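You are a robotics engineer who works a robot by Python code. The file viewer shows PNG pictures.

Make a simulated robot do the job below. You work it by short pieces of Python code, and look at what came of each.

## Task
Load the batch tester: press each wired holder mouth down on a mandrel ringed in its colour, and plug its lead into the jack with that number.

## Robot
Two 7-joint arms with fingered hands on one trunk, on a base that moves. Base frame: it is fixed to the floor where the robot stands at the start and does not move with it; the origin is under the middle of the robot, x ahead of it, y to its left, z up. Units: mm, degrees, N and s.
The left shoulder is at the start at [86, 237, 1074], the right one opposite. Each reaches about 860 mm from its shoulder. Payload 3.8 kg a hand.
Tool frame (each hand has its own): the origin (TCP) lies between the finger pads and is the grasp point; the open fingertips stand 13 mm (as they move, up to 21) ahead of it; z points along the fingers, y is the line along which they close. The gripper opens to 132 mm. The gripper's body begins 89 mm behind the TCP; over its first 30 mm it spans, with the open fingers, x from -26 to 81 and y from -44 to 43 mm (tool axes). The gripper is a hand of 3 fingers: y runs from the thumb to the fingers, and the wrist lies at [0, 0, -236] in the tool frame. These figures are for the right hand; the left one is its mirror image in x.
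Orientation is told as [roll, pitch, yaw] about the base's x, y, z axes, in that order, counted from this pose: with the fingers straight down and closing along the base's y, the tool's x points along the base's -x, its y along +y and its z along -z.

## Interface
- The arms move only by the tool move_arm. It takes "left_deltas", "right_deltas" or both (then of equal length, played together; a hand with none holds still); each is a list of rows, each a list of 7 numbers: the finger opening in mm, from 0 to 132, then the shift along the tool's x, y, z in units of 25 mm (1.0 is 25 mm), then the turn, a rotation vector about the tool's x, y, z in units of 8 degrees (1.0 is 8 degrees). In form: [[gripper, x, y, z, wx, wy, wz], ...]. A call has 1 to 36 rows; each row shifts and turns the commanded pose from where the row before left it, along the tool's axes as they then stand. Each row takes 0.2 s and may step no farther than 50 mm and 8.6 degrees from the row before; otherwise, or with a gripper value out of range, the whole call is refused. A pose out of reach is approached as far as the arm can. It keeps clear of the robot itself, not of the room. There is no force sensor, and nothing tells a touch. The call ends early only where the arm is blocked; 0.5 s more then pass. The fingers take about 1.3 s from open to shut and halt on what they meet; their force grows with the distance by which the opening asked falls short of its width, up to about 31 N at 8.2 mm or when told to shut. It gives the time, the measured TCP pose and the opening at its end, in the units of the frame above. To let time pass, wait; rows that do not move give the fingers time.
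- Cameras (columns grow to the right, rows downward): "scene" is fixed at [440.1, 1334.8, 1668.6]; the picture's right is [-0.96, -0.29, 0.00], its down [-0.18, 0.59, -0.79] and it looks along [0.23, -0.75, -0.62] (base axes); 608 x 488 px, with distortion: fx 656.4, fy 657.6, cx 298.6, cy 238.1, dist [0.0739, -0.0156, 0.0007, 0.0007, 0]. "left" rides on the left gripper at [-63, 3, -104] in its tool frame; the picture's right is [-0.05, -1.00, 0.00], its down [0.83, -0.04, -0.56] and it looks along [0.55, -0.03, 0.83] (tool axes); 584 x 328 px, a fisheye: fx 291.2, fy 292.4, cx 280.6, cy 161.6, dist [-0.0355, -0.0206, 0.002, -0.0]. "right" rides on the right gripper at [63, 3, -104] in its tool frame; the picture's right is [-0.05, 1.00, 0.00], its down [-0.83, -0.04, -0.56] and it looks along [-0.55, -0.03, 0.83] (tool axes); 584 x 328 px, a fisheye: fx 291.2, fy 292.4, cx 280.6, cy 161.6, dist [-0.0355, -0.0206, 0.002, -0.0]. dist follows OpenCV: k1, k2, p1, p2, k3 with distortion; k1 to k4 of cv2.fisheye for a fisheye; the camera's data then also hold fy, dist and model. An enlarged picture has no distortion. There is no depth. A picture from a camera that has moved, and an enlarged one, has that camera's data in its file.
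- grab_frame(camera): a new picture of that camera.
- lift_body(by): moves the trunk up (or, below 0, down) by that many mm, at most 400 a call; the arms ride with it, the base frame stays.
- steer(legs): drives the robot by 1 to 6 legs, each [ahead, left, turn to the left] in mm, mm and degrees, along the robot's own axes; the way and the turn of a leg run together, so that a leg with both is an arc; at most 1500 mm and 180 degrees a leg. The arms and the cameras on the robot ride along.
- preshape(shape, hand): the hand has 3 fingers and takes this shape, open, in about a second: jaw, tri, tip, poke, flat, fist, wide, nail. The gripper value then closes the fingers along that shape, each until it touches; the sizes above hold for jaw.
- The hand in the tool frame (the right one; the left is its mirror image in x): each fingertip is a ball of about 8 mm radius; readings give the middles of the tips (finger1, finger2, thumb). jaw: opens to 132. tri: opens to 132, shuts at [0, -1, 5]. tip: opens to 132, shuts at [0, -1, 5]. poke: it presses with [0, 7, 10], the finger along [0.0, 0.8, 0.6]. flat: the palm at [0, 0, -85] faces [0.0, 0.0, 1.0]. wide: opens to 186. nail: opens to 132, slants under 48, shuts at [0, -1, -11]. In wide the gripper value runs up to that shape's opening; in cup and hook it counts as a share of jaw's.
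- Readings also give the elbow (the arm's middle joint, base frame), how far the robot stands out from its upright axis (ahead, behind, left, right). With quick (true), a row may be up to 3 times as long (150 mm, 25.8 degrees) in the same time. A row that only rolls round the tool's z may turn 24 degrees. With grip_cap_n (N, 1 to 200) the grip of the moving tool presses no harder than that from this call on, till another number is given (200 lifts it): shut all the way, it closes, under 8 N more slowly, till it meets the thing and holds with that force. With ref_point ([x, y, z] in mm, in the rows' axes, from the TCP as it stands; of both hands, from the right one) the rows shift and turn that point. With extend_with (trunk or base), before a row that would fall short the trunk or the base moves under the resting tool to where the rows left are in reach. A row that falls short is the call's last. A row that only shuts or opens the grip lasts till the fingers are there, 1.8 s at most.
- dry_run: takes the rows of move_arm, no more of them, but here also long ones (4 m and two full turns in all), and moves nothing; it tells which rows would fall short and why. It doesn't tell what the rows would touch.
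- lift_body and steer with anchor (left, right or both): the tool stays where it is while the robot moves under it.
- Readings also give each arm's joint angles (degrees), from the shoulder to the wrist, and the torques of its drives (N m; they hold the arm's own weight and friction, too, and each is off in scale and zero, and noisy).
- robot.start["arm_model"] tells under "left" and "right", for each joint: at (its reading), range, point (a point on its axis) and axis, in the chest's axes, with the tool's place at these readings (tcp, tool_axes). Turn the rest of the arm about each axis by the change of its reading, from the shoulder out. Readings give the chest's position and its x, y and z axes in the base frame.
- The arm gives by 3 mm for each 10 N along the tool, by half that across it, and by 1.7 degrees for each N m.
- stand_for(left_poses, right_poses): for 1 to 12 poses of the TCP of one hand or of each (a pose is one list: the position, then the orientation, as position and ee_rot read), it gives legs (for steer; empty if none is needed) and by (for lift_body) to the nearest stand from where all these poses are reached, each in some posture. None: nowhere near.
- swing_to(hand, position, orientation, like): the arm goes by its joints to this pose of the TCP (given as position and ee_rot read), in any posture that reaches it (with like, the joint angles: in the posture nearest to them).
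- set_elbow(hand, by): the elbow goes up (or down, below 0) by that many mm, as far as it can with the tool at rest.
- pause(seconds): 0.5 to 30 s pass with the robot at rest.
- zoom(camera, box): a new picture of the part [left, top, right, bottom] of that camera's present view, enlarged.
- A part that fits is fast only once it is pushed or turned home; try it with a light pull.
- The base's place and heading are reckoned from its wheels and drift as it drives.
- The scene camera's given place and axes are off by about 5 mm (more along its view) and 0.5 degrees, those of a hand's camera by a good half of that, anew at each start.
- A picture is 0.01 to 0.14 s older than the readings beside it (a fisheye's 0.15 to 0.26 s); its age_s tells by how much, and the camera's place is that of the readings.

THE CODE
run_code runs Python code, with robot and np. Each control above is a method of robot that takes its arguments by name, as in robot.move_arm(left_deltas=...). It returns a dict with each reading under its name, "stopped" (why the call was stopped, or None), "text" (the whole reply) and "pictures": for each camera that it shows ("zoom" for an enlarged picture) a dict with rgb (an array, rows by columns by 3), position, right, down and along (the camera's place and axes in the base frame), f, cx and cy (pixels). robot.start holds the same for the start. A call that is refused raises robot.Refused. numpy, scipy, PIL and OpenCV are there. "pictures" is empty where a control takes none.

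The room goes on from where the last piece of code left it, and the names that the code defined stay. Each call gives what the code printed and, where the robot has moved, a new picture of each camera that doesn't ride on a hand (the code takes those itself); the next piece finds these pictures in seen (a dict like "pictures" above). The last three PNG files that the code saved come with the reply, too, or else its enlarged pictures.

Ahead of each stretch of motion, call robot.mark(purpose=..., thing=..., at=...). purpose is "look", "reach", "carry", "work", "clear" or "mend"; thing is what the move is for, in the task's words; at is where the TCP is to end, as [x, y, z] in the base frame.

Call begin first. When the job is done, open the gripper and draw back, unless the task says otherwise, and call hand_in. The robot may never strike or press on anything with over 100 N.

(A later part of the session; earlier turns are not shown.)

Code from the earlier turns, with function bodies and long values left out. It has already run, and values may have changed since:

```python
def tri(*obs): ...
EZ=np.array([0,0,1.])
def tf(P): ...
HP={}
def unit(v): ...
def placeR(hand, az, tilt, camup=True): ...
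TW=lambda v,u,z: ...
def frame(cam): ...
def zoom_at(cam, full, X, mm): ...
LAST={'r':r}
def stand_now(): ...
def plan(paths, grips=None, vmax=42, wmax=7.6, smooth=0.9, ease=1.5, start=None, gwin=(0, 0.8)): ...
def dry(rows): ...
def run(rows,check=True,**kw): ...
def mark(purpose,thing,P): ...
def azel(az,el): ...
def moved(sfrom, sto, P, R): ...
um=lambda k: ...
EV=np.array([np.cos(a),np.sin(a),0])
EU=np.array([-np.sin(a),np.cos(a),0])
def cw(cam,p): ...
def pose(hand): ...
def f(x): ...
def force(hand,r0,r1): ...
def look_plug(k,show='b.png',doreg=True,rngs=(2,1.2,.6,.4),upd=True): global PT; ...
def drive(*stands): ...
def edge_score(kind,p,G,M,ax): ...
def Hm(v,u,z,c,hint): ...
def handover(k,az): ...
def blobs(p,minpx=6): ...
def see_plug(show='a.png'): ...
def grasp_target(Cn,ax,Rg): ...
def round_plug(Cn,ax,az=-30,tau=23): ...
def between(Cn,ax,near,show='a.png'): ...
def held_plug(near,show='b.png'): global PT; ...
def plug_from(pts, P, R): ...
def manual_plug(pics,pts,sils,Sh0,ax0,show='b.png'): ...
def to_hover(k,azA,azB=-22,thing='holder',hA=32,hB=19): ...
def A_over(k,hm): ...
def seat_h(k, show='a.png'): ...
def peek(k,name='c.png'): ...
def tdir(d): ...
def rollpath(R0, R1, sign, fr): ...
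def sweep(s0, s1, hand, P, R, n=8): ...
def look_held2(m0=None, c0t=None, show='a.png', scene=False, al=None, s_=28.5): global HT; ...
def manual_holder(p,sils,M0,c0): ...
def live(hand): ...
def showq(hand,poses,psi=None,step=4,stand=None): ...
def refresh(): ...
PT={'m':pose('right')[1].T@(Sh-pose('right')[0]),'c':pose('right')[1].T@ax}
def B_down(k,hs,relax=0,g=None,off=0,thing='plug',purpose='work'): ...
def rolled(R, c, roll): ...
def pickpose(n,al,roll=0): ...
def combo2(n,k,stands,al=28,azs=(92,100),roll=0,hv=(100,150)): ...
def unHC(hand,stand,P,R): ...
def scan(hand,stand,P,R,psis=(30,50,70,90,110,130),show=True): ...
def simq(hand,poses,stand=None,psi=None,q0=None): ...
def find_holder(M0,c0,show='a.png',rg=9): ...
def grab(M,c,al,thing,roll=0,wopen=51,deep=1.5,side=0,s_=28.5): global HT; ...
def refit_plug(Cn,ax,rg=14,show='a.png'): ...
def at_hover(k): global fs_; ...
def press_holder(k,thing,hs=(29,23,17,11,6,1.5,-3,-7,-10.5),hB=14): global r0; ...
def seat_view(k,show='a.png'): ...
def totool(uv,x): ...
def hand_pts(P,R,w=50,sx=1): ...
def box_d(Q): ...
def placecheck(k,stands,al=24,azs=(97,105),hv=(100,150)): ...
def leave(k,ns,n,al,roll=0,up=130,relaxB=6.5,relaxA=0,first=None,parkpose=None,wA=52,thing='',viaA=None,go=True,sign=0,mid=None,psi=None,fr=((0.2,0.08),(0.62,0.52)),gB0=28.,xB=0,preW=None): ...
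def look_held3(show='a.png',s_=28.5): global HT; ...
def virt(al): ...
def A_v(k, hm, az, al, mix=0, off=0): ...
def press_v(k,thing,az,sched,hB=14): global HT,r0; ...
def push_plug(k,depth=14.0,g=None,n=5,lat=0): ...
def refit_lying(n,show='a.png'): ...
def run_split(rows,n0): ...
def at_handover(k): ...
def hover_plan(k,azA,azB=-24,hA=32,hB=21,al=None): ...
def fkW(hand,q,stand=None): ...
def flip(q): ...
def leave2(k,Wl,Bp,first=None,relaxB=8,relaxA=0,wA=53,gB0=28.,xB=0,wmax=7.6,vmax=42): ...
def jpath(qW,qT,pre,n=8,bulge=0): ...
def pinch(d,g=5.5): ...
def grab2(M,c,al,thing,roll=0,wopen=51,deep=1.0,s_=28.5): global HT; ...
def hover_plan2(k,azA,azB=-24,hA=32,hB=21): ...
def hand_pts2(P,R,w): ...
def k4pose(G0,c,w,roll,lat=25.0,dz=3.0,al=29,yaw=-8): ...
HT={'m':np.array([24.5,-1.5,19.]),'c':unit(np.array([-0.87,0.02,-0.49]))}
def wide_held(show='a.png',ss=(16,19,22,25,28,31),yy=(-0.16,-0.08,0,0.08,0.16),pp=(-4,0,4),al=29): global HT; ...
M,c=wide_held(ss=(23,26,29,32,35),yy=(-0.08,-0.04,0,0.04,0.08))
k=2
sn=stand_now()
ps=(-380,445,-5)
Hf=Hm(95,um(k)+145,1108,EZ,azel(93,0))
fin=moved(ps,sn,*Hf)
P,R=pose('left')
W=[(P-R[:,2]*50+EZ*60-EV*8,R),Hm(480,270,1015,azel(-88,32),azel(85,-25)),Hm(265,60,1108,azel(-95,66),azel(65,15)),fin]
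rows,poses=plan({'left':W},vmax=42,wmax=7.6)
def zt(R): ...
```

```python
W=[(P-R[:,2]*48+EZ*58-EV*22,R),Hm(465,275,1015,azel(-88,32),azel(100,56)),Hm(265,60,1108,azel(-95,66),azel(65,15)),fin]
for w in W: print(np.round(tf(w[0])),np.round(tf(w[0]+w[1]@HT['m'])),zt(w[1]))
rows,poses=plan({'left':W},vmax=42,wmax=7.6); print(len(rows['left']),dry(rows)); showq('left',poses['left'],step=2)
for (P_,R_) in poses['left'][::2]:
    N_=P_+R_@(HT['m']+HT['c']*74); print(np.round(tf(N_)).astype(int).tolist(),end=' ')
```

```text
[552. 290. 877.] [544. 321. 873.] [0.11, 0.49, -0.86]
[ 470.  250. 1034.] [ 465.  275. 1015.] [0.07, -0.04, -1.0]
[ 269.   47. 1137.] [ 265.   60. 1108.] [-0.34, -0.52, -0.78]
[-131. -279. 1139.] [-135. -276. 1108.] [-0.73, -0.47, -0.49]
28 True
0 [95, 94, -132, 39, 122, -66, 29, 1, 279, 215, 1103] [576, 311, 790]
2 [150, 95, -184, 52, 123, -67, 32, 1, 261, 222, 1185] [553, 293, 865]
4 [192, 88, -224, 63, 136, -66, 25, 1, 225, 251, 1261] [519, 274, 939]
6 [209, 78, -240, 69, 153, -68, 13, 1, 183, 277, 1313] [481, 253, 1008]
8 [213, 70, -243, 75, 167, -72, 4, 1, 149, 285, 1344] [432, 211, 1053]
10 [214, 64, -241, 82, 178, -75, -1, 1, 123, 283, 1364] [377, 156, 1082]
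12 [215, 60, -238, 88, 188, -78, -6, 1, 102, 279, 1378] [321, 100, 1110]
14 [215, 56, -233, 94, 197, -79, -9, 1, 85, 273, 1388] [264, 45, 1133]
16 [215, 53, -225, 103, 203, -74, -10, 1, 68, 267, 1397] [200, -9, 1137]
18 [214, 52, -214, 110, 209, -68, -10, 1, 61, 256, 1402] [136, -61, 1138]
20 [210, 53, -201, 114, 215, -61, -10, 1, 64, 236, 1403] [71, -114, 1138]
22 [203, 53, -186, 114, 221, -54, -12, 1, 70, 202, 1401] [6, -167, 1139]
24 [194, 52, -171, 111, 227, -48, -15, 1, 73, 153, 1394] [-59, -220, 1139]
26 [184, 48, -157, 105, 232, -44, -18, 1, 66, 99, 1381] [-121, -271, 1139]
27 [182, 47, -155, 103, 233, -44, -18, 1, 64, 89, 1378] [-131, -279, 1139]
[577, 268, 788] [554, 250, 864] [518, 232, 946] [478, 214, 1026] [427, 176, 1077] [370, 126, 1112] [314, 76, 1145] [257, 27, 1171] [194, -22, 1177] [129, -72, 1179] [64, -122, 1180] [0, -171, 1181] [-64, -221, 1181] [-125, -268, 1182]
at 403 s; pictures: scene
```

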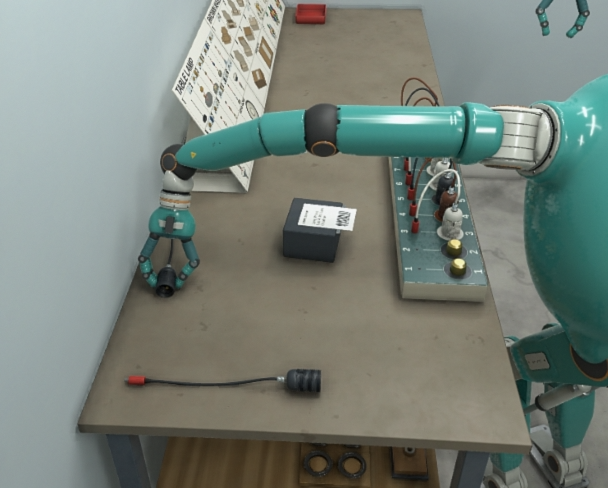

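```python
print([j['range'] for j in robot.start['arm_model']['left']['joints']] if 'joints' in robot.start['arm_model']['left'] else robot.start['arm_model']['left'])
showq('left',poses['left'],psi=140,step=3)
for x in scan('left',sn,*fin,psis=(70,90,110,130,150)): print(x)
```

```text
{'at': [91.44, 99.53, -26.06, 116.1, -61.14, 115.16, -38.5], 'range': [[-66.0, 170.0], [-23.0, 147.0], [-147.0, 147.0], [2.0, 144.0], [-164.0, 164.0], [-115.0, 115.0], [-172.0, 172.0]], 'point': [[20.0, 173.9, 0.0], [40.4, 236.7, 20.0], [53.3, 328.2, 48.6], [95.6, 532.1, 140.6], [134.2, 485.6, 219.9], [197.3, 342.4, 348.2], [222.1, 342.3, 299.1]], 'axis': [[0.0, -0.9553, -0.2955], [-0.0252, -0.2954, 0.955], [-0.1333, -0.9458, -0.2961], [0.9011, 0.0087, -0.4335], [-0.3119, 0.7076, -0.6341], [0.6987, 0.6231, 0.3516], [-0.4501, 0.0009, 0.893]], 'slides': [False, False, False, False, False, False, False], 'tcp': [303.7, 342.2, 137.2], 'tool_axes': [[-0.893, -0.0007, -0.4501], [-0.0002, 1.0, -0.0011], [0.4501, -0.0009, -0.893]]}
0 [74, 96, -94, 40, 104, -73, 32, 1, 278, 238, 1090] [576, 311, 790]
3 [189, 100, -207, 57, 112, -74, 34, 1, 248, 267, 1204] [537, 284, 902]
6 [226, 83, -240, 69, 136, -74, 22, 1, 189, 319, 1288] [481, 253, 1008]
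9 [229, 72, -239, 78, 156, -77, 14, 1, 146, 332, 1328] [404, 183, 1067]
12 [228, 67, -234, 87, 173, -78, 8, 1, 121, 330, 1349] [321, 100, 1110]
15 [227, 64, -224, 98, 186, -74, 5, 1, 107, 323, 1362] [233, 18, 1136]
18 [223, 64, -209, 109, 193, -62, 6, 1, 108, 302, 1368] [136, -61, 1138]
21 [210, 67, -186, 114, 199, -50, 6, 1, 126, 251, 1368] [39, -141, 1138]
24 [189, 65, -157, 111, 205, -39, 3, 1, 137, 166, 1359] [-59, -220, 1139]
27 [174, 58, -138, 104, 209, -34, -1, 1, 125, 90, 1345] [-131, -279, 1139]
27 [174, 58, -138, 104, 209, -34, -1, 1, 125, 90, 1345] [-131, -279, 1139]
(70, True, array([ 107. ,   57.3,  -40.5,  103.7,  -70.7,   59.7, -104.8]), np.float64(40.34754795075298), array([ 216.2,    8.5, 1104.9]))
(90, True, array([ 123.2,   66.8,  -65.6,  104.3,  -53.5,   44.9, -114.6]), np.float64(39.69343660255106), array([ 222.7,   42.9, 1177.6]))
(110, True, array([ 146.1,   69.2,  -97.3,  104.5,  -26.6,   33.7, -135.2]), np.float64(23.925469956541463), array([ 201.4,   70.6, 1252.6]))
(130, True, array([ 166.6,   63.2, -126.7,  104. ,   11. ,   31.4, -166.6]), np.float64(3.430260216533725), array([ 155.2,   87. , 1318.3]))
(150, True, array([ 179.2,   51.7, -148.4,  103.4,   43.4,   39.2,  167.9]), np.float64(-9.172229720907467), array([  91.3,   90.7, 1365.8]))
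at 403 s; pictures: none, as the robot has not moved
```

```python
mark('carry','black wired holder',Hf[0]); r=run(rows)
if r and not r['stopped'] and np.linalg.norm(pose('left')[0]-fin[0])<8:
    r=drive(ps)
```

```text
rows 28
t 409.0 stopped None stand [-294.9  179.9  -65. ] trunk [-373.0, 108.0]
  left [-135.3 -280.5 1137.5] w 30.1 q [130.  68. -74. 104. 132. -42.  62.] swivel 96 elbow [ 217.   50. 1198.]
  right [-295.1 -416.7 1020.4] w 39.9 q [129.  66. -86.  64. -58. 109. -27.] swivel 98 elbow [-519. -301. 1184.]
legs [[-232.2  176.3   60. ]]
by wheels [-385.3  446.8   -1.7]
t 412.6 stopped None stand [-380.  445.   -5.] trunk [-372.0, 110.0]
  left [ 102.   354.7 1137.2] w 30.1 q [130.  68. -74. 104. 132. -42.  62.] swivel 96 elbow [  -7.  821. 1196.]
  right [ 140.7  145.9 1018.5] w 39.9 q [129.  66. -86.  64. -58. 109. -27.] swivel 98 elbow [ -74.   10. 1188.]
at 413 s; pictures: scene
```

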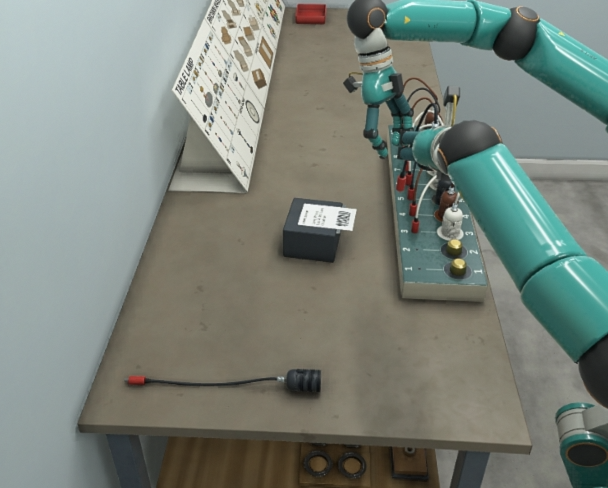

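```python
Cn,ax=at_handover(k)
```

```text
  settle left [ 2.5 -0.1  0.9]
  settle right [-0.2  1.1  1.4]
right marks J2 N2 F2 J1 N1 F4 F5 rings [] shift(v,u,z) [0.3 9.6 0.2] total rot [-0.17, -0.16, 0.31] rms 0.06
  stand [-380.8  452.7   -4.8]
right marks J2 N2 F2 J1 N1 F4 F5 rings [] shift(v,u,z) [0.  0.1 0.2] total rot [-0.18, -0.16, 0.15] rms 0.07
holder base [  99.9  361.1 1107.4] tilt v,u deg [-0.4  2. ] n [110] good 95 view shifts [-0. -0.]
  in tool [24.9 -6.8 17.3] [-0.846, 0.08, -0.527] [1.77, 1.78, 1.77, 1.41, 1.24, 1.26, 1.24]
plug base [ 120.1  291.2 1003.7] tilt v,u deg [-2.9  3.7] n [21, 18] good 24 view shifts [ 0.   0.  -0.4  0.1]
  cost 1.4 plug centre [ 119.4  292.  1016.8] from mouth [ 19.5 -69.1 -90.6] az -74
at 414 s; pictures: c.png, a.png
```

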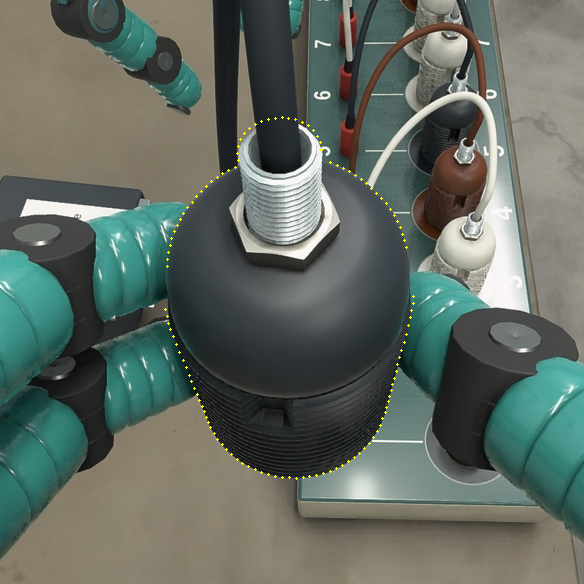

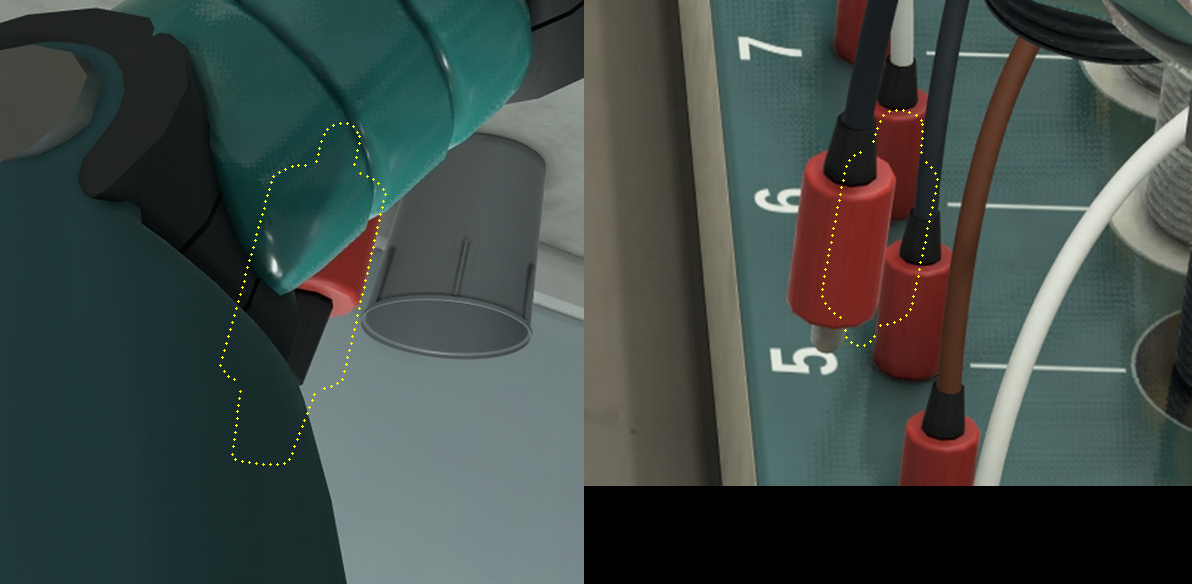

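```python
fr=cw('right',frame('right')); fs_=cw('scene',frame('scene'))
pics=[cw('right',zoom_at('right',fr,Cn,34)),cw('scene',zoom_at('scene',fs_,Cn,40))]
X,e=tri((pics[0],312,298),(pics[1],266,172)); print(tf(X),e)
ax=unit(EZ+EU*0.08-EV*0.05)
Cn,ax=refit_plug(X-ax*13.1,ax,rg=6); print(tf(Cn),np.round([ax@EV,ax@EU],2)); P,R=pose('left'); d=tf(Cn)-tf(P+R@HT['m']); print(d,np.degrees(np.arctan2(d[1],d[0])))
```

```text
[ 125.6  283.3 1025.7] [0.9, 0.9]
[64, 64, 78, 78, 76, 72]
plug base [124.3 282.9 997.3] tilt v,u deg [-0.4  1.4] n [25, 76] good 84 view shifts [ 0.   0.  -0.4  0.2]
[ 124.2  283.2 1010.4] [-0.  0.]
[ 24.3 -78.  -97. ] -72.65598303043308
at 414 s; pictures: a.png
```

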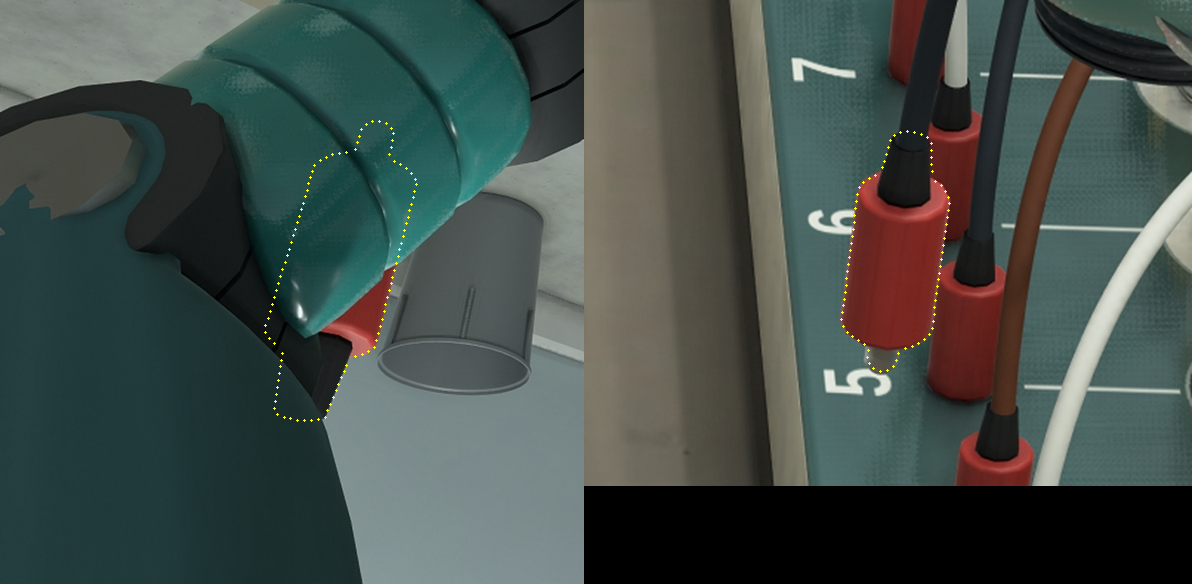

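```python
SG=17
r=round_plug(Cn,ax,az=-52,tau=21)
```

```text
rows 7
t 415.8 stopped None stand [-380.9  452.9   -4.8] trunk [-372.0, 110.0]
  left [ 101.7  363.8 1136.7] w 30.1 q [130.  68. -74. 104. 132. -41.  62.] swivel 96 elbow [ -12.  831. 1199.]
  right [ 128.   282.4 1017.4] w 39.9 q [131.  61. -84.  77. -52.  96.   5.] swivel 100 elbow [ -58.   44. 1197.]
at 416 s; pictures: scene
```

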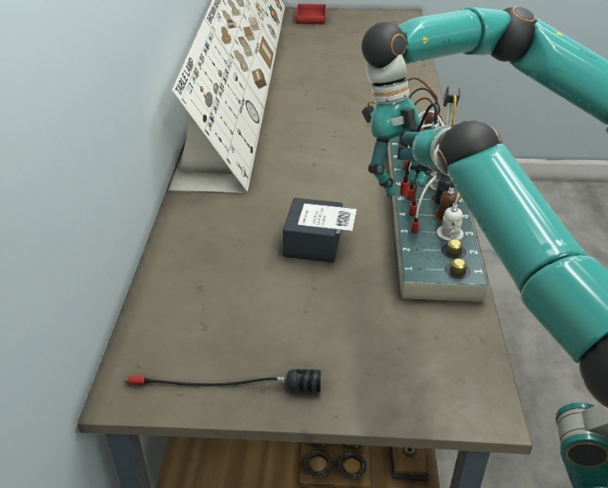

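```python
refresh(); Cn,ax,d=between(Cn,ax,um(k)+60)
```

```text
settle left [ 2.4 -0.1  1. ]
  settle right [ 0.3 -0.  -0.9]
right marks J1 N1 F1 F2 rings [] shift(v,u,z) [-1.1 -0.1  0.5] total rot [-0.18, 0.13, 0.22] rms 0.05
plug base [123.7 283.9 996.4] tilt v,u deg [-0.6  0.7] n [107, 79] good 143 view shifts [ 0.  -0.  -0.2  0.2]
  centre [ 123.6  284.1 1009.5] tool axis [-0.35, 0.01, -0.94] shift needed [-1.9 -0.7  1.4]
at 416 s; pictures: a.png
```

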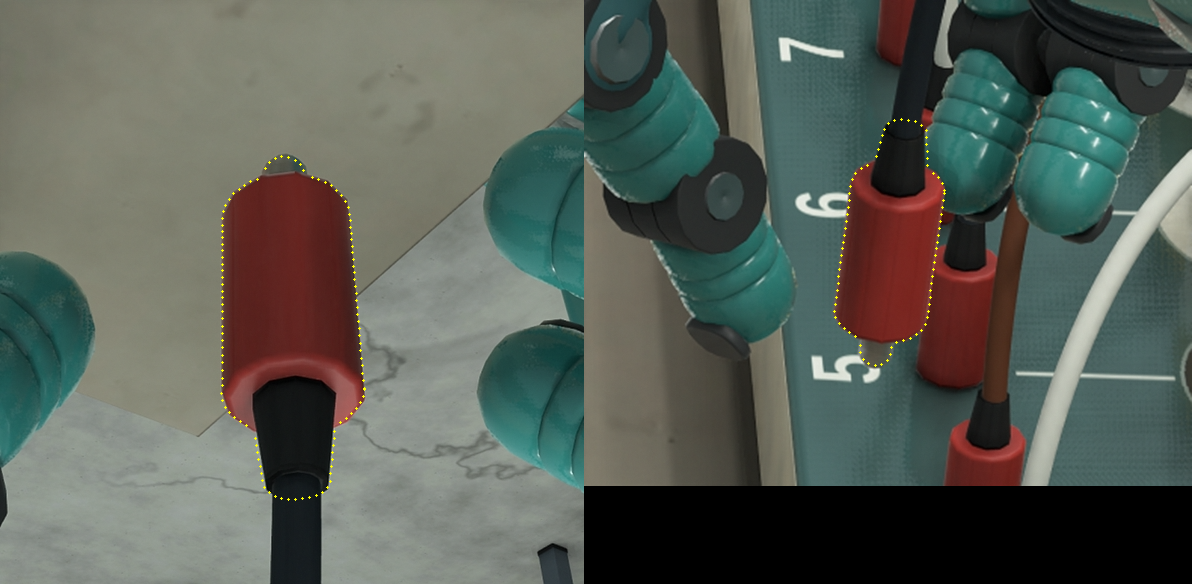

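```python
r=pinch(d)
```

```text
rows 4
t 418.5 stopped None stand [-380.9  452.9   -4.8] trunk [-372.0, 110.0]
  left [ 101.6  363.8 1137. ] w 30.1 q [130.  68. -74. 104. 132. -41.  62.] swivel 96 elbow [ -12.  831. 1199.]
  right [ 125.5  284.4 1016. ] w 11.3 q [131.  61. -84.  78. -52.  96.   5.] swivel 100 elbow [ -58.   44. 1197.]
[[11.8, 10.0, 4.5], [-11.6, 11.5, 4.0], [0.6, -9.9, 1.7]]
at 419 s; pictures: scene
```

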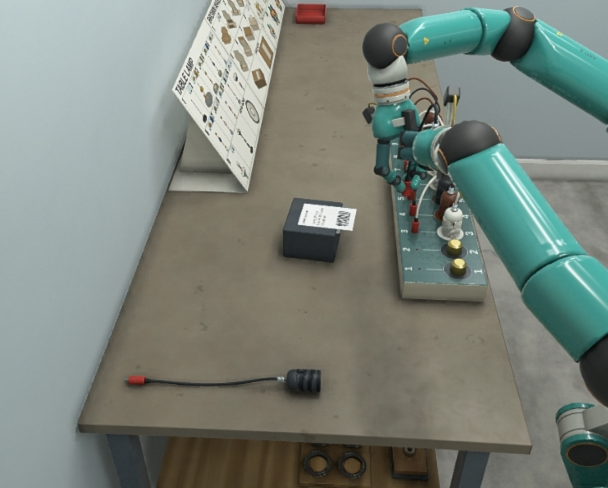

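```python
refresh(); held_plug(um(k)+60); PT['c']=unit(PT['c']*[0.75,1,1]); rows,Pe=hover_plan2(k,95)
```

```text
settle left [ 2.4 -0.   1. ]
  settle right [ 0.   0.6 -0.1]
plug base [120.3 287.2 997.5] tilt v,u deg [ -0.5 -11.3] n [60, 62] good 93 view shifts [ 0.   0.  -0.8  0.8]
  in tool [ 2.3  2.8 20.4] [-0.189, 0.134, -0.973] [71, 63, 86] tips above shoulder [14.7 19.8 16.8]
0 [129, 67, -74, 105, 130, -40, 63, 1, -9, 830, 1196] [99, 359, 1131]
3 [122, 62, -72, 116, 106, -34, 86, 1, 10, 812, 1168] [57, 321, 1070]
6 [118, 54, -74, 121, 79, -32, 108, 1, 32, 775, 1134] [23, 281, 1004]
9 [113, 44, -81, 118, 57, -30, 124, 1, 47, 729, 1092] [7, 240, 931]
12 [109, 37, -86, 113, 44, -28, 131, 1, 50, 698, 1058] [4, 215, 873]
12 [109, 37, -86, 113, 44, -28, 131, 1, 50, 698, 1058] [4, 215, 873]
0 [130, 61, -84, 78, -53, 96, 4, 1, -56, 47, 1194] [123, 283, 1013]
4 [126, 63, -83, 89, -63, 98, 3, 1, -58, 35, 1177] [98, 258, 965]
8 [118, 64, -82, 97, -72, 95, -8, 1, -59, 20, 1144] [85, 235, 900]
12 [111, 66, -82, 100, -78, 92, -13, 1, -67, 4, 1118] [77, 215, 851]
12 [111, 66, -82, 100, -78, 92, -13, 1, -67, 4, 1118] [77, 215, 851]
True
at 419 s; pictures: scene, b.png
```

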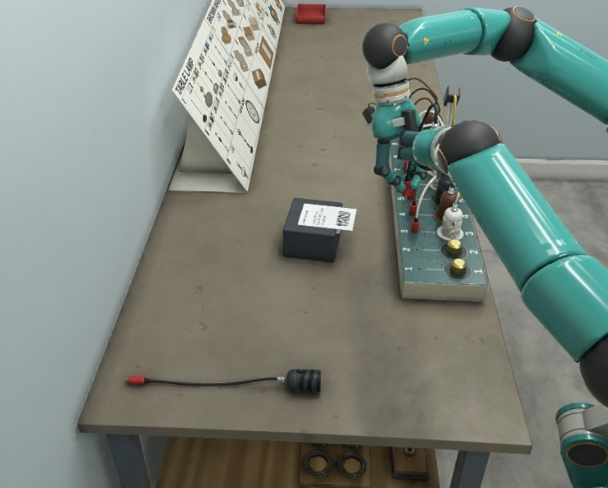

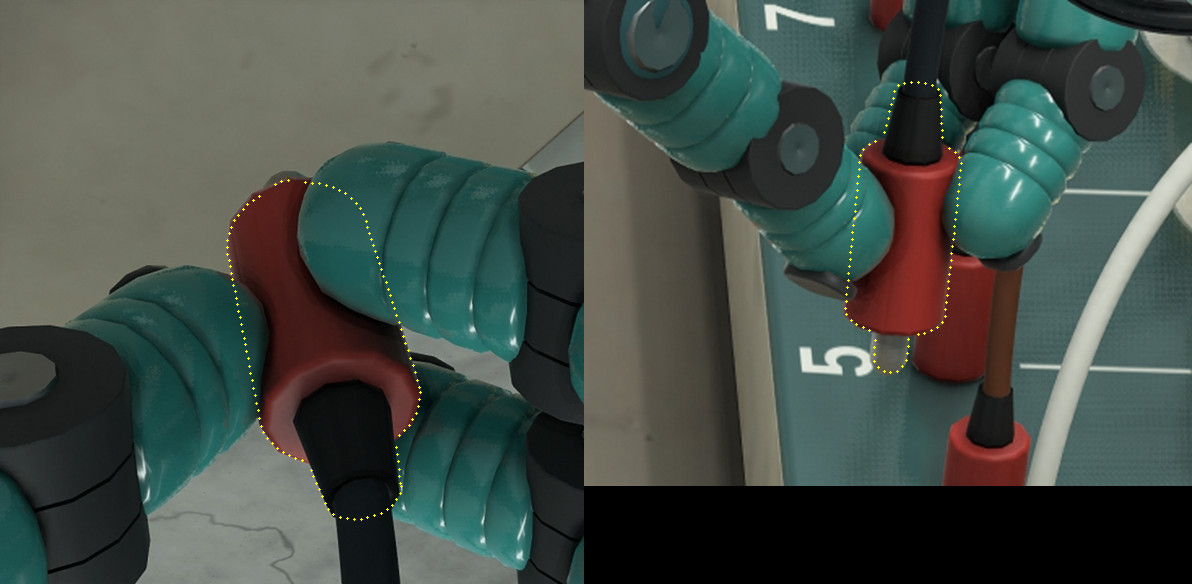

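```python
mark('carry','black wired holder',Pe); r=run(rows)
```

```text
rows 13
t 421.6 stopped None stand [-381.   452.9   -4.8] trunk [-372.0, 110.0]
  left [  0.4 214.8 872. ] w 30.2 q [112.  37. -89. 114.  41. -26. 136.] swivel 99 elbow [  52.  696. 1071.]
  right [ 74.8 214.4 852.1] w 10.7 q [119.  66. -92. 100. -73.  86. -14.] swivel 107 elbow [ -65.    7. 1146.]
at 422 s; pictures: scene
```

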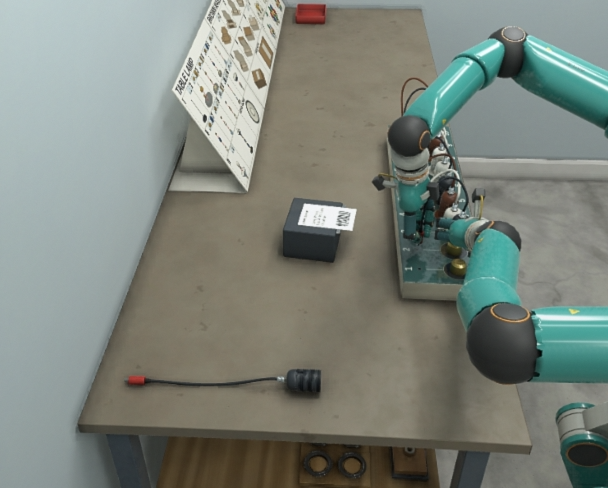

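```python
at_hover(k)
```

```text
  settle left [ 2.5  0.7 -1.3]
  settle right [1.  1.7 0.6]
scene marks J2 N2 F2 J1 N1 F1 rings [] shift(v,u,z) [-1.4 -0.3 -0.7] total rot [-0.0, 0.01, -0.0] rms 0.03
left marks F1 N3 N4 F4 N5 F5 rings [(2, 18, 0.16), (1, 36, 0.09), (3, 6, 0.08)] shift(v,u,z) [-1.5  3.   2.1] total rot [-0.01, -0.23, 0.56] rms 0.12
holder base [ -2.4 216.1 841.7] tilt v,u deg [-0.6  1.9] n [97, 41] good 101 view shifts [-0.  -0.  -0.   0.1]
  in tool [24.7 -6.6 18.2] [-0.827, 0.071, -0.557] [1.52, 1.51, 1.51, 1.26, 1.29, 1.49, 1.43]
  MOUTH off [-2.4  6.1 31.8]
right marks J2 J1 F3 F4 rings [] shift(v,u,z) [-0.2  0.6 -2.1] total rot [-0.17, -0.1, 0.27] rms 0.06
plug base [ 72.8 211.3 830.3] tilt v,u deg [-1.4  0.1] n [64, 59] good 94 view shifts [ 0.   0.  -0.1  0. ]
  in tool [ 2.3  2.9 20.5] [-0.171, 0.149, -0.974] TIP off v,u,h [-0.96, 1.3, 11.68]
at 422 s; pictures: a.png, b.png
```

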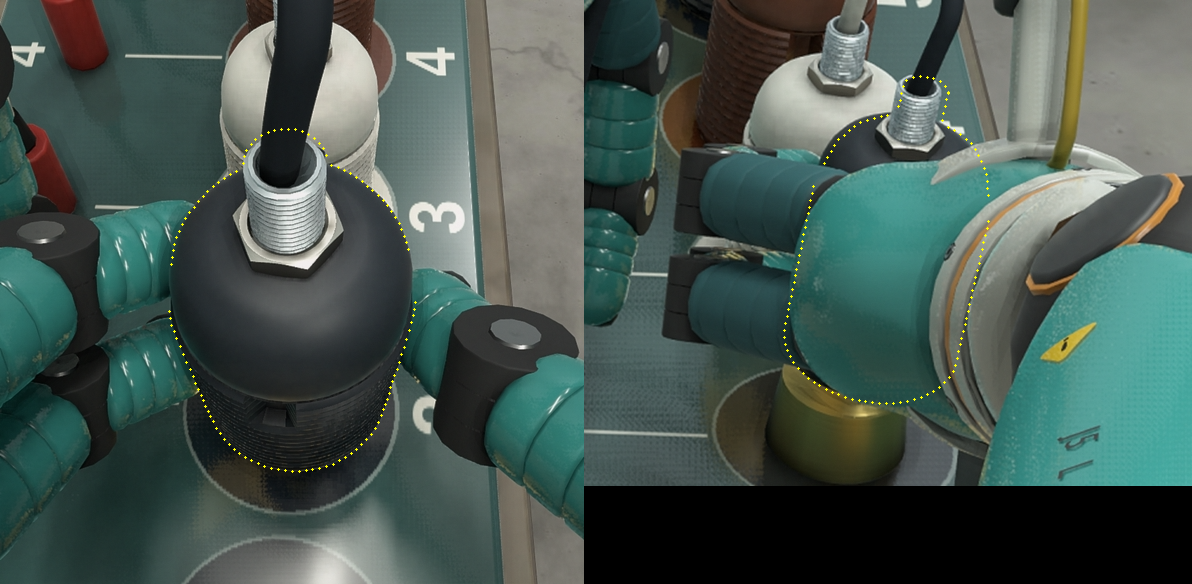

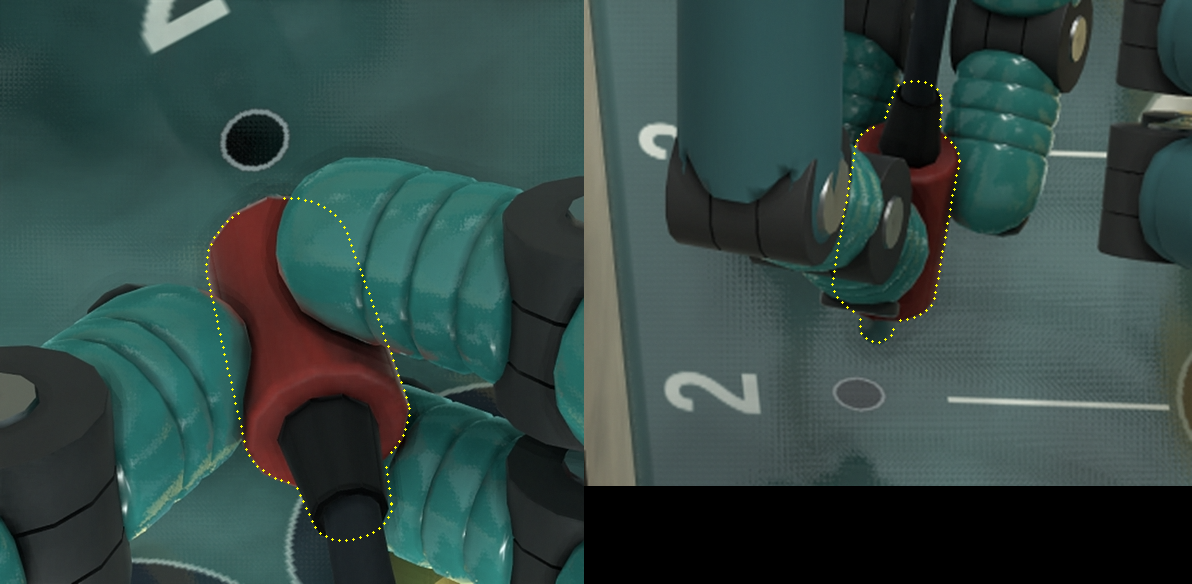

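```python
r=press_holder(k,'black wired holder',hs=(29,24,18,12,6,1.5,-3,-7,-10.5,-11,-7,-3))
```

```text
rows 12
t 424.5 stopped None stand [-380.9  452.9   -4.8] trunk [-372.0, 110.0]
  left [  1.8 210.5 840.6] w 30.0 q [110.  34. -91. 110.  40. -25. 135.] swivel 99 elbow [  52.  683. 1056.]
  right [ 76.9 214.5 844. ] w 10.7 q [119.  66. -92.  99. -73.  87. -15.] swivel 107 elbow [ -63.   11. 1143.]
  mouth by hand [-2.5 -1.  -0.4] force [ 1.9 -2.4 -4.5] seat height by scene -0.75
at 425 s; pictures: scene, a.png
```

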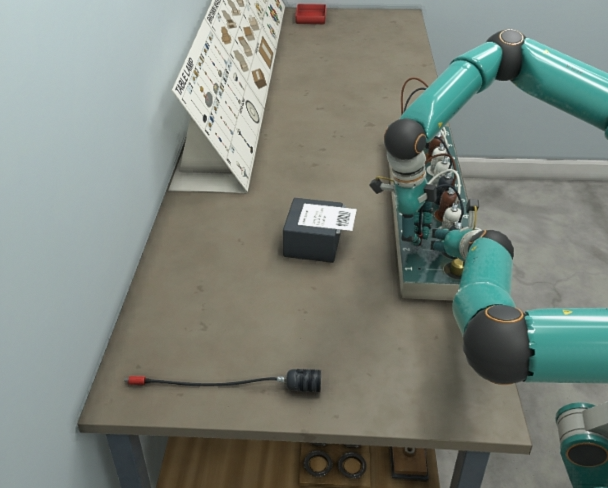

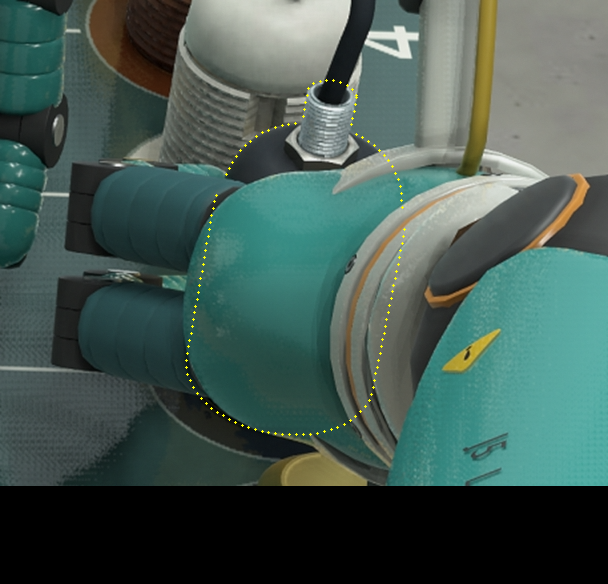

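```python
seat_view(k); look_plug(k)
```

```text
  settle left [0.8 0.9 1.5]
  settle right [-0.2 -0.8 -0.2]
left marks F1 N3 F3 N4 N5 F5 rings [(2, 9, 0.07), (1, 25, 0.12), (3, 15, 0.22)] shift(v,u,z) [ 2.4 -0.4 -2.5] total rot [-0.15, -0.25, 0.46] rms 0.08
holder base [  0.  209.8 808.9] tilt v,u deg [-0.2 -0.3] n [83, 50] good 86 view shifts [ 0.  -0.  -0.1  0.1]
  MOUTH off [ 0.  -0.2 -1. ]
right marks J1 F3 F4 N5 rings [] shift(v,u,z) [ 1.1  0.7 -0.1] total rot [-0.24, -0.03, 0.2] rms 0.06
plug base [ 74.5 209.3 824. ] tilt v,u deg [-0.4  0.7] n [66, 57] good 92 view shifts [ 0. -0.  0.  0.]
  in tool [ 2.5  3.  20.4] [-0.175, 0.141, -0.974] TIP off v,u,h [0.58, -0.85, 5.35]
at 425 s; pictures: a.png, b.png
```

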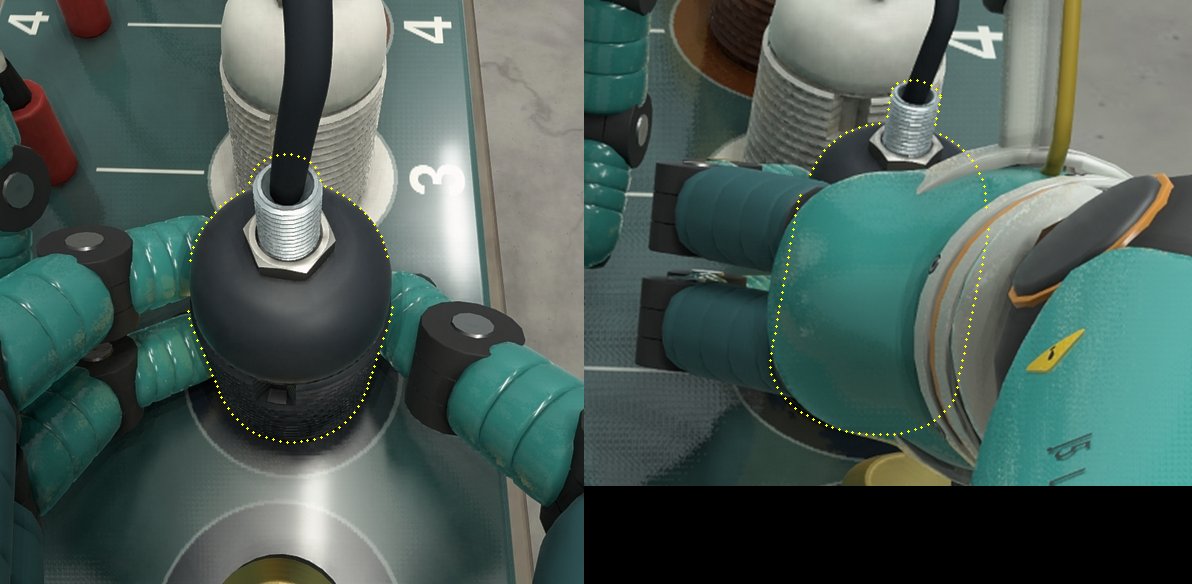

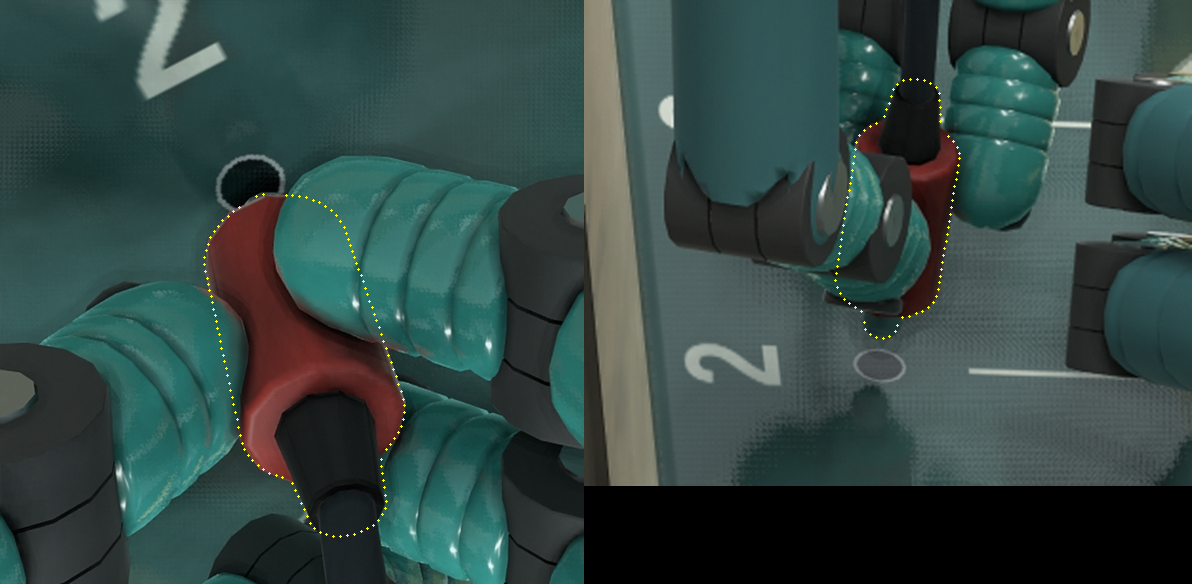

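```python
r0=LAST['r']; r=B_down(k,(12,10.5,8,5),thing='plug into jack 2',off=EV*0.3); print(force('right',r0,r)[0],r['right_fingertips']); peek(k)
```

```text
rows 4
t 425.8 stopped None stand [-380.9  452.9   -4.8] trunk [-372.0, 110.0]
  left [  4.2 209.7 838.2] w 30.0 q [110.  34. -91. 110.  40. -25. 135.] swivel 99 elbow [  54.  680. 1054.]
  right [ 78.1 214.9 836.7] w 10.6 q [118.  65. -92.  98. -73.  86. -16.] swivel 107 elbow [ -60.   12. 1134.]
[-0.2  2.5 -3.7] [[11.8, 10.0, 4.5], [-11.6, 11.5, 4.0], [0.6, -9.9, 1.7]]
at 426 s; pictures: scene, c.png
```

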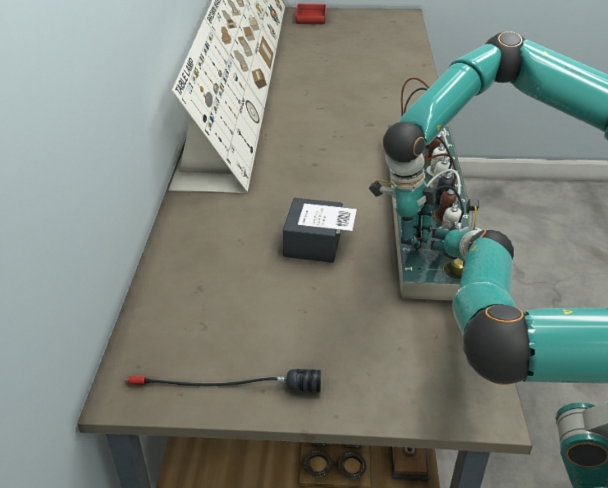

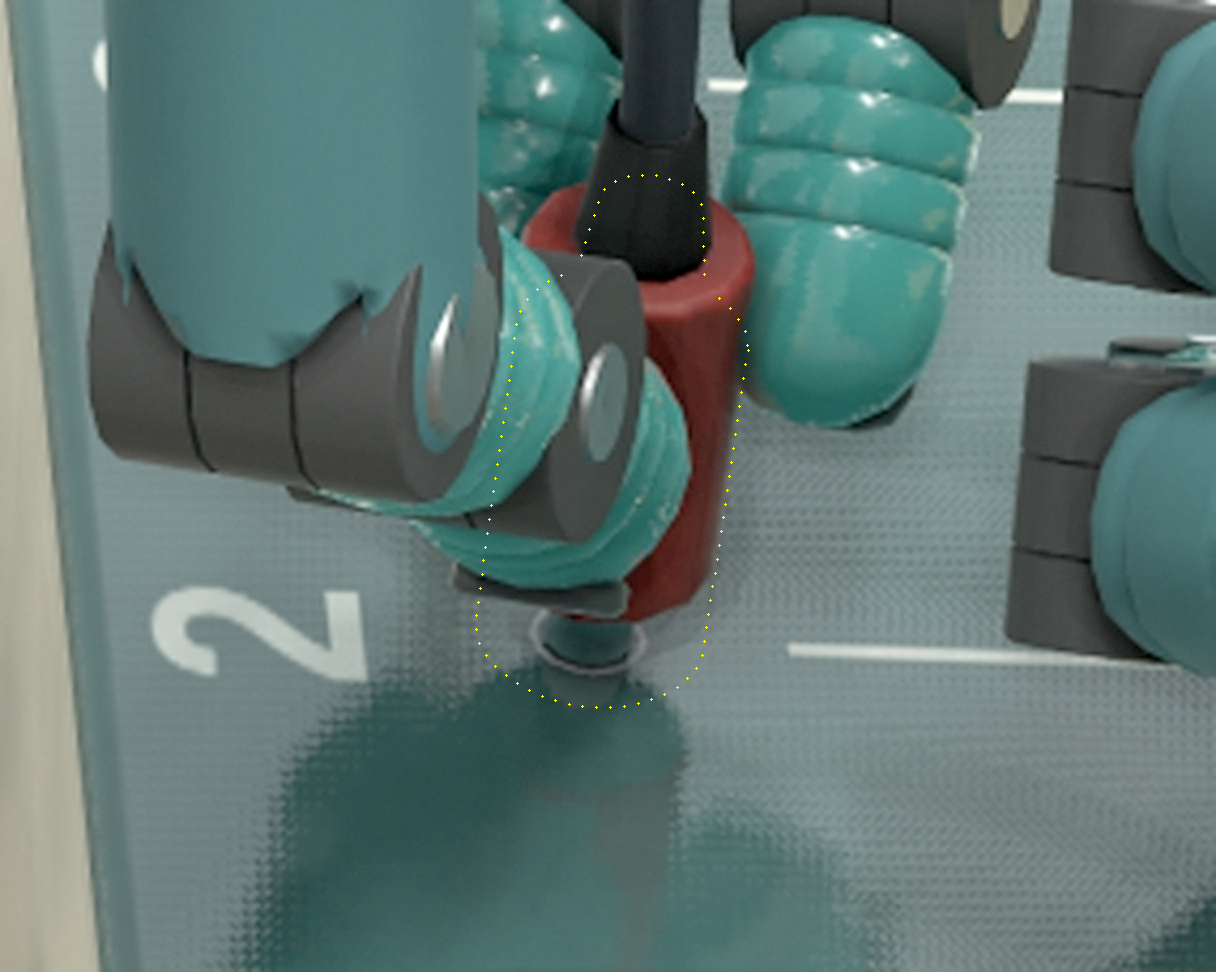

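```python
r=push_plug(k,depth=14.5,g=None,lat=-EV*1.3-EU*0.8)
```

```text
rows 5
t 427.0 stopped None stand [-380.9  452.9   -4.8] trunk [-372.0, 110.0]
  left [  4.1 209.7 838.2] w 30.0 q [110.  34. -91. 110.  40. -25. 135.] swivel 99 elbow [  52.  680. 1052.]
  right [ 77.3 214.4 827.8] w 11.0 q [117.  65. -92.  98. -74.  85. -16.] swivel 107 elbow [ -61.   10. 1134.]
force [ -2.1   2.6 -12.7] [[11.8, 10.0, 4.5], [-11.6, 11.5, 4.0], [-0.4, -8.1, 0.5]]
at 427 s; pictures: scene, c.png
```

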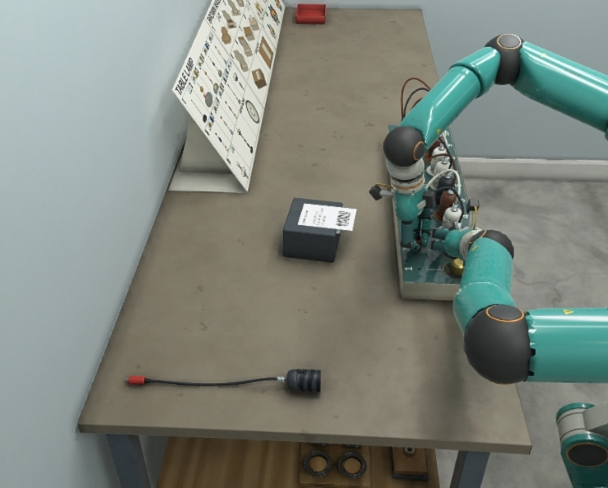

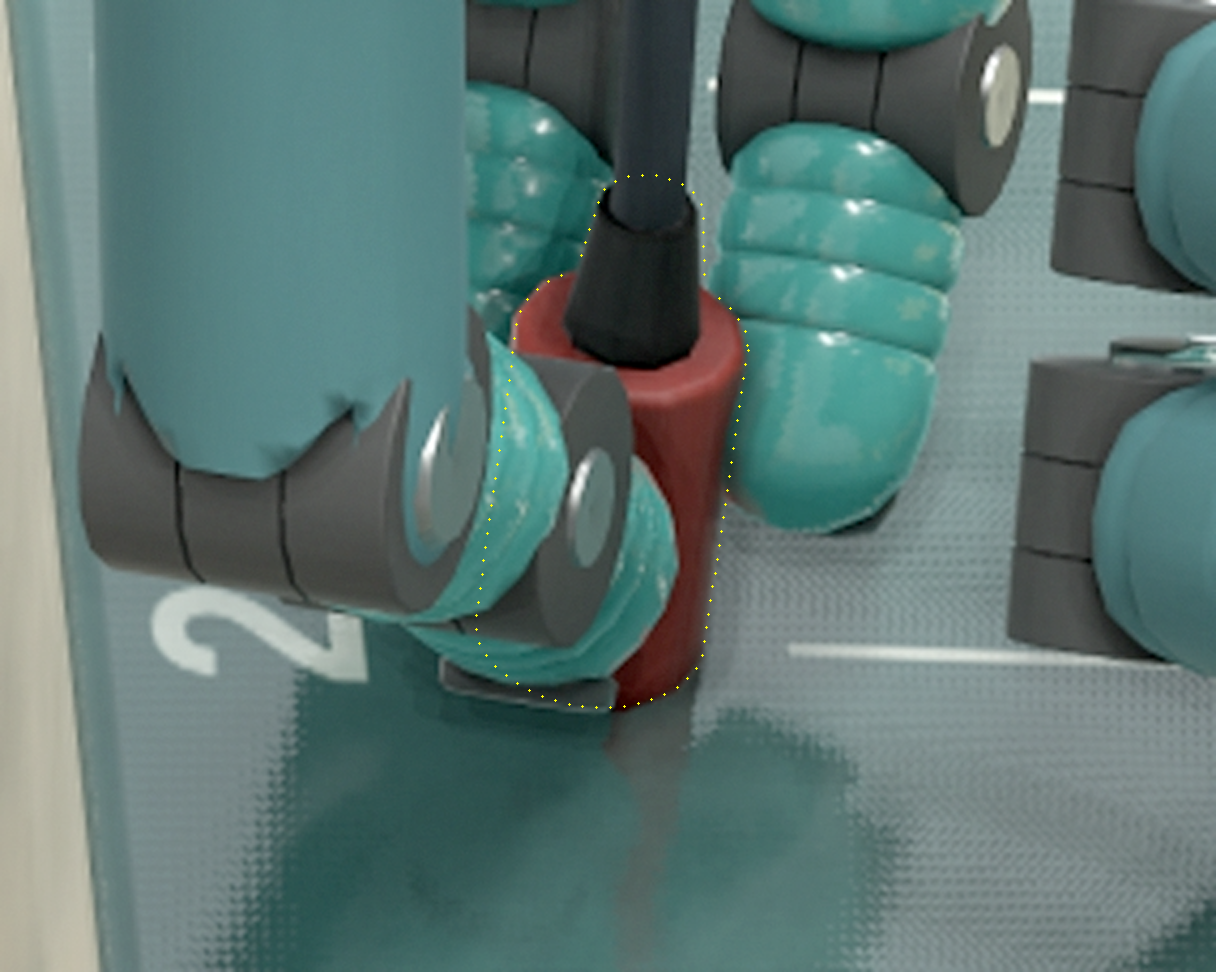

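```python
print(list(HP.keys()))
sn=stand_now()
for al in (28,):
  Pk,Rk=pickpose('k3',al,0); print(tf(Pk))
  for st in [(-380,505,-5),(-340,505,-5),(-340,505,-20),(-312,505,-20),(-312,450,-25),(-312,505,-35),(-312,560,-35),(-300,505,-50),(-300,600,-50),(-340,560,-35),(-340,620,-45)]:
    o=scan('left',st,Pk,Rk,psis=(70,90,110,130))
    print(st,[(x[0],x[1],int(x[3]),np.round(flip(x[2])).astype(int).tolist()) for x in o if x[1] and x[3]>0][:3])
```

```text
['k1', 'k2', 'k3', 'r3', 'w2', 'w3', 'k4', 'w1', 'r1', 'r2']
[290.7 536.2 780.2]
(-380, 505, -5) []
(-340, 505, -5) []
(-340, 505, -20) [(70, True, 4, [100, 34, -52, 22, 82, -111, 119]), (90, True, 8, [103, 36, -72, 22, 102, -107, 119]), (110, True, 11, [107, 37, -93, 22, 121, -103, 118])]
(-312, 505, -20) [(70, True, 3, [93, 43, -49, 46, 87, -112, 134]), (90, True, 11, [99, 46, -71, 46, 105, -103, 133]), (110, True, 19, [108, 48, -94, 46, 123, -96, 129])]
(-312, 450, -25) [(70, True, 0, [80, 57, -39, 62, 88, -114, 136]), (90, True, 11, [89, 63, -63, 62, 105, -103, 135]), (110, True, 21, [103, 66, -91, 62, 121, -93, 131])]
(-312, 505, -35) [(70, True, 2, [69, 64, -29, 71, 92, -113, 145]), (90, True, 14, [79, 73, -55, 71, 107, -101, 143]), (110, True, 25, [98, 76, -87, 72, 122, -89, 138])]
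(-312, 560, -35) [(70, True, 4, [77, 59, -37, 65, 92, -111, 147]), (90, True, 15, [87, 66, -61, 66, 108, -100, 145]), (110, True, 26, [102, 69, -90, 66, 124, -89, 140])]
(-300, 505, -50) [(70, True, 1, [29, 72, 8, 87, 94, -114, 150]), (90, True, 15, [29, 86, -7, 87, 107, -100, 147]), (110, True, 28, [45, 98, -37, 88, 121, -87, 142])]
(-300, 600, -50) [(70, True, 5, [50, 70, -12, 81, 95, -110, 157]), (90, True, 18, [59, 82, -36, 82, 109, -97, 154]), (110, True, 31, [84, 89, -75, 83, 123, -84, 147])]
(-340, 560, -35) [(70, True, 3, [82, 56, -39, 54, 89, -111, 140]), (90, True, 13, [90, 62, -63, 54, 107, -102, 138]), (110, True, 21, [102, 64, -90, 54, 124, -93, 134])]
(-340, 620, -45) [(70, True, 4, [73, 63, -31, 60, 92, -110, 147]), (90, True, 15, [82, 70, -56, 61, 108, -100, 145]), (110, True, 25, [97, 74, -86, 61, 125, -90, 140])]
at 427 s; pictures: none, as the robot has not moved
```

```python
ns=(-335,530,-33); al=28
Pk,Rk=pickpose('k3',al,0); preW=(Pk-Rk[:,2]*62+EZ*8,Rk); pre=moved(ns,sn,*preW); print(tf(pre[0]))
for x in scan('left',ns,*preW,psis=(90,105,120)): print(x[0],x[1],int(x[3]),np.round(flip(x[2])))
for x in scan('left',ns,Pk,Rk,psis=(90,105,120)): print(x[0],x[1],int(x[3]),np.round(flip(x[2])))
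Pl,Rl=pose('left')
qT=flip(scan('left',sn,*pre,psis=(105,))[0][2]); Pw=Pl-Rl[:,2]*95+EU*20+EZ*25; qW=simq('left',[(Pl-Rl[:,2]*50,Rl),(Pw,Rl)])[-1][:7]; print(qW,qT)
Wl=[(Pl-Rl[:,2]*55,Rl),(Pw,Rl)]+jpath(qW,qT,pre,bulge=EZ*0)
for w in Wl: print(np.round(tf(w[0])),zt(w[1]))
rows,poses=leave2(k,Wl,Bp=(TW(130,um(k)-70+20,1020),placeR('right',-38,18,False)),relaxB=7.5,wA=52); print(len(rows['left']),dry(rows)); showq('left',poses['left'],step=3)
```

```text
[193.2 767.9 843. ]
90 True 5 [  99.   62.  -67.   46.  107. -109.  132.]
105 True 11 [ 106.   63.  -86.   46.  120. -104.  130.]
120 True 16 [ 114.   62. -106.   46.  133.  -99.  126.]
90 True 12 [  89.   63.  -63.   57.  106. -102.  138.]
105 True 19 [ 98.  66. -83.  57. 119. -95. 135.]
120 True 26 [ 108.   65. -104.   57.  131.  -89.  130.]
[112.  55. -84. 128.  56. -28. 123.] [ 106.4   63.   -86.2   45.9  120.3 -103.7  129.9]
[  0. 256. 868.] [0.07, -0.83, -0.55]
[ -2. 309. 915.] [0.07, -0.83, -0.55]
[100. 351. 879.] [0.25, -0.68, -0.69]
[174. 416. 847.] [0.33, -0.48, -0.81]
[222. 492. 822.] [0.31, -0.28, -0.91]
[243. 567. 807.] [0.21, -0.12, -0.97]
[244. 635. 801.] [0.05, -0.04, -1.0]
[232. 692. 806.] [-0.13, -0.03, -0.99]
[213. 735. 820.] [-0.29, -0.1, -0.95]
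[193. 768. 843.] [-0.41, -0.23, -0.88]
27 True
0 [110, 36, -91, 112, 40, -26, 135, 1, 50, 693, 1060] [3, 221, 846]
3 [111, 54, -85, 126, 56, -29, 125, 1, 33, 783, 1098] [15, 307, 902]
6 [110, 57, -83, 117, 65, -39, 124, 1, 27, 800, 1099] [108, 362, 875]
9 [109, 58, -83, 106, 74, -50, 125, 1, 25, 807, 1094] [185, 435, 841]
12 [108, 59, -82, 94, 82, -62, 126, 1, 22, 814, 1090] [230, 523, 816]
15 [106, 60, -81, 81, 91, -74, 127, 1, 19, 821, 1086] [243, 610, 804]
18 [105, 61, -80, 67, 101, -87, 129, 1, 15, 828, 1083] [232, 687, 807]
21 [104, 62, -79, 53, 111, -100, 130, 1, 11, 836, 1081] [206, 747, 829]
23 [103, 63, -79, 46, 115, -106, 131, 1, 9, 838, 1080] [193, 768, 843]
at 427 s; pictures: scene
```

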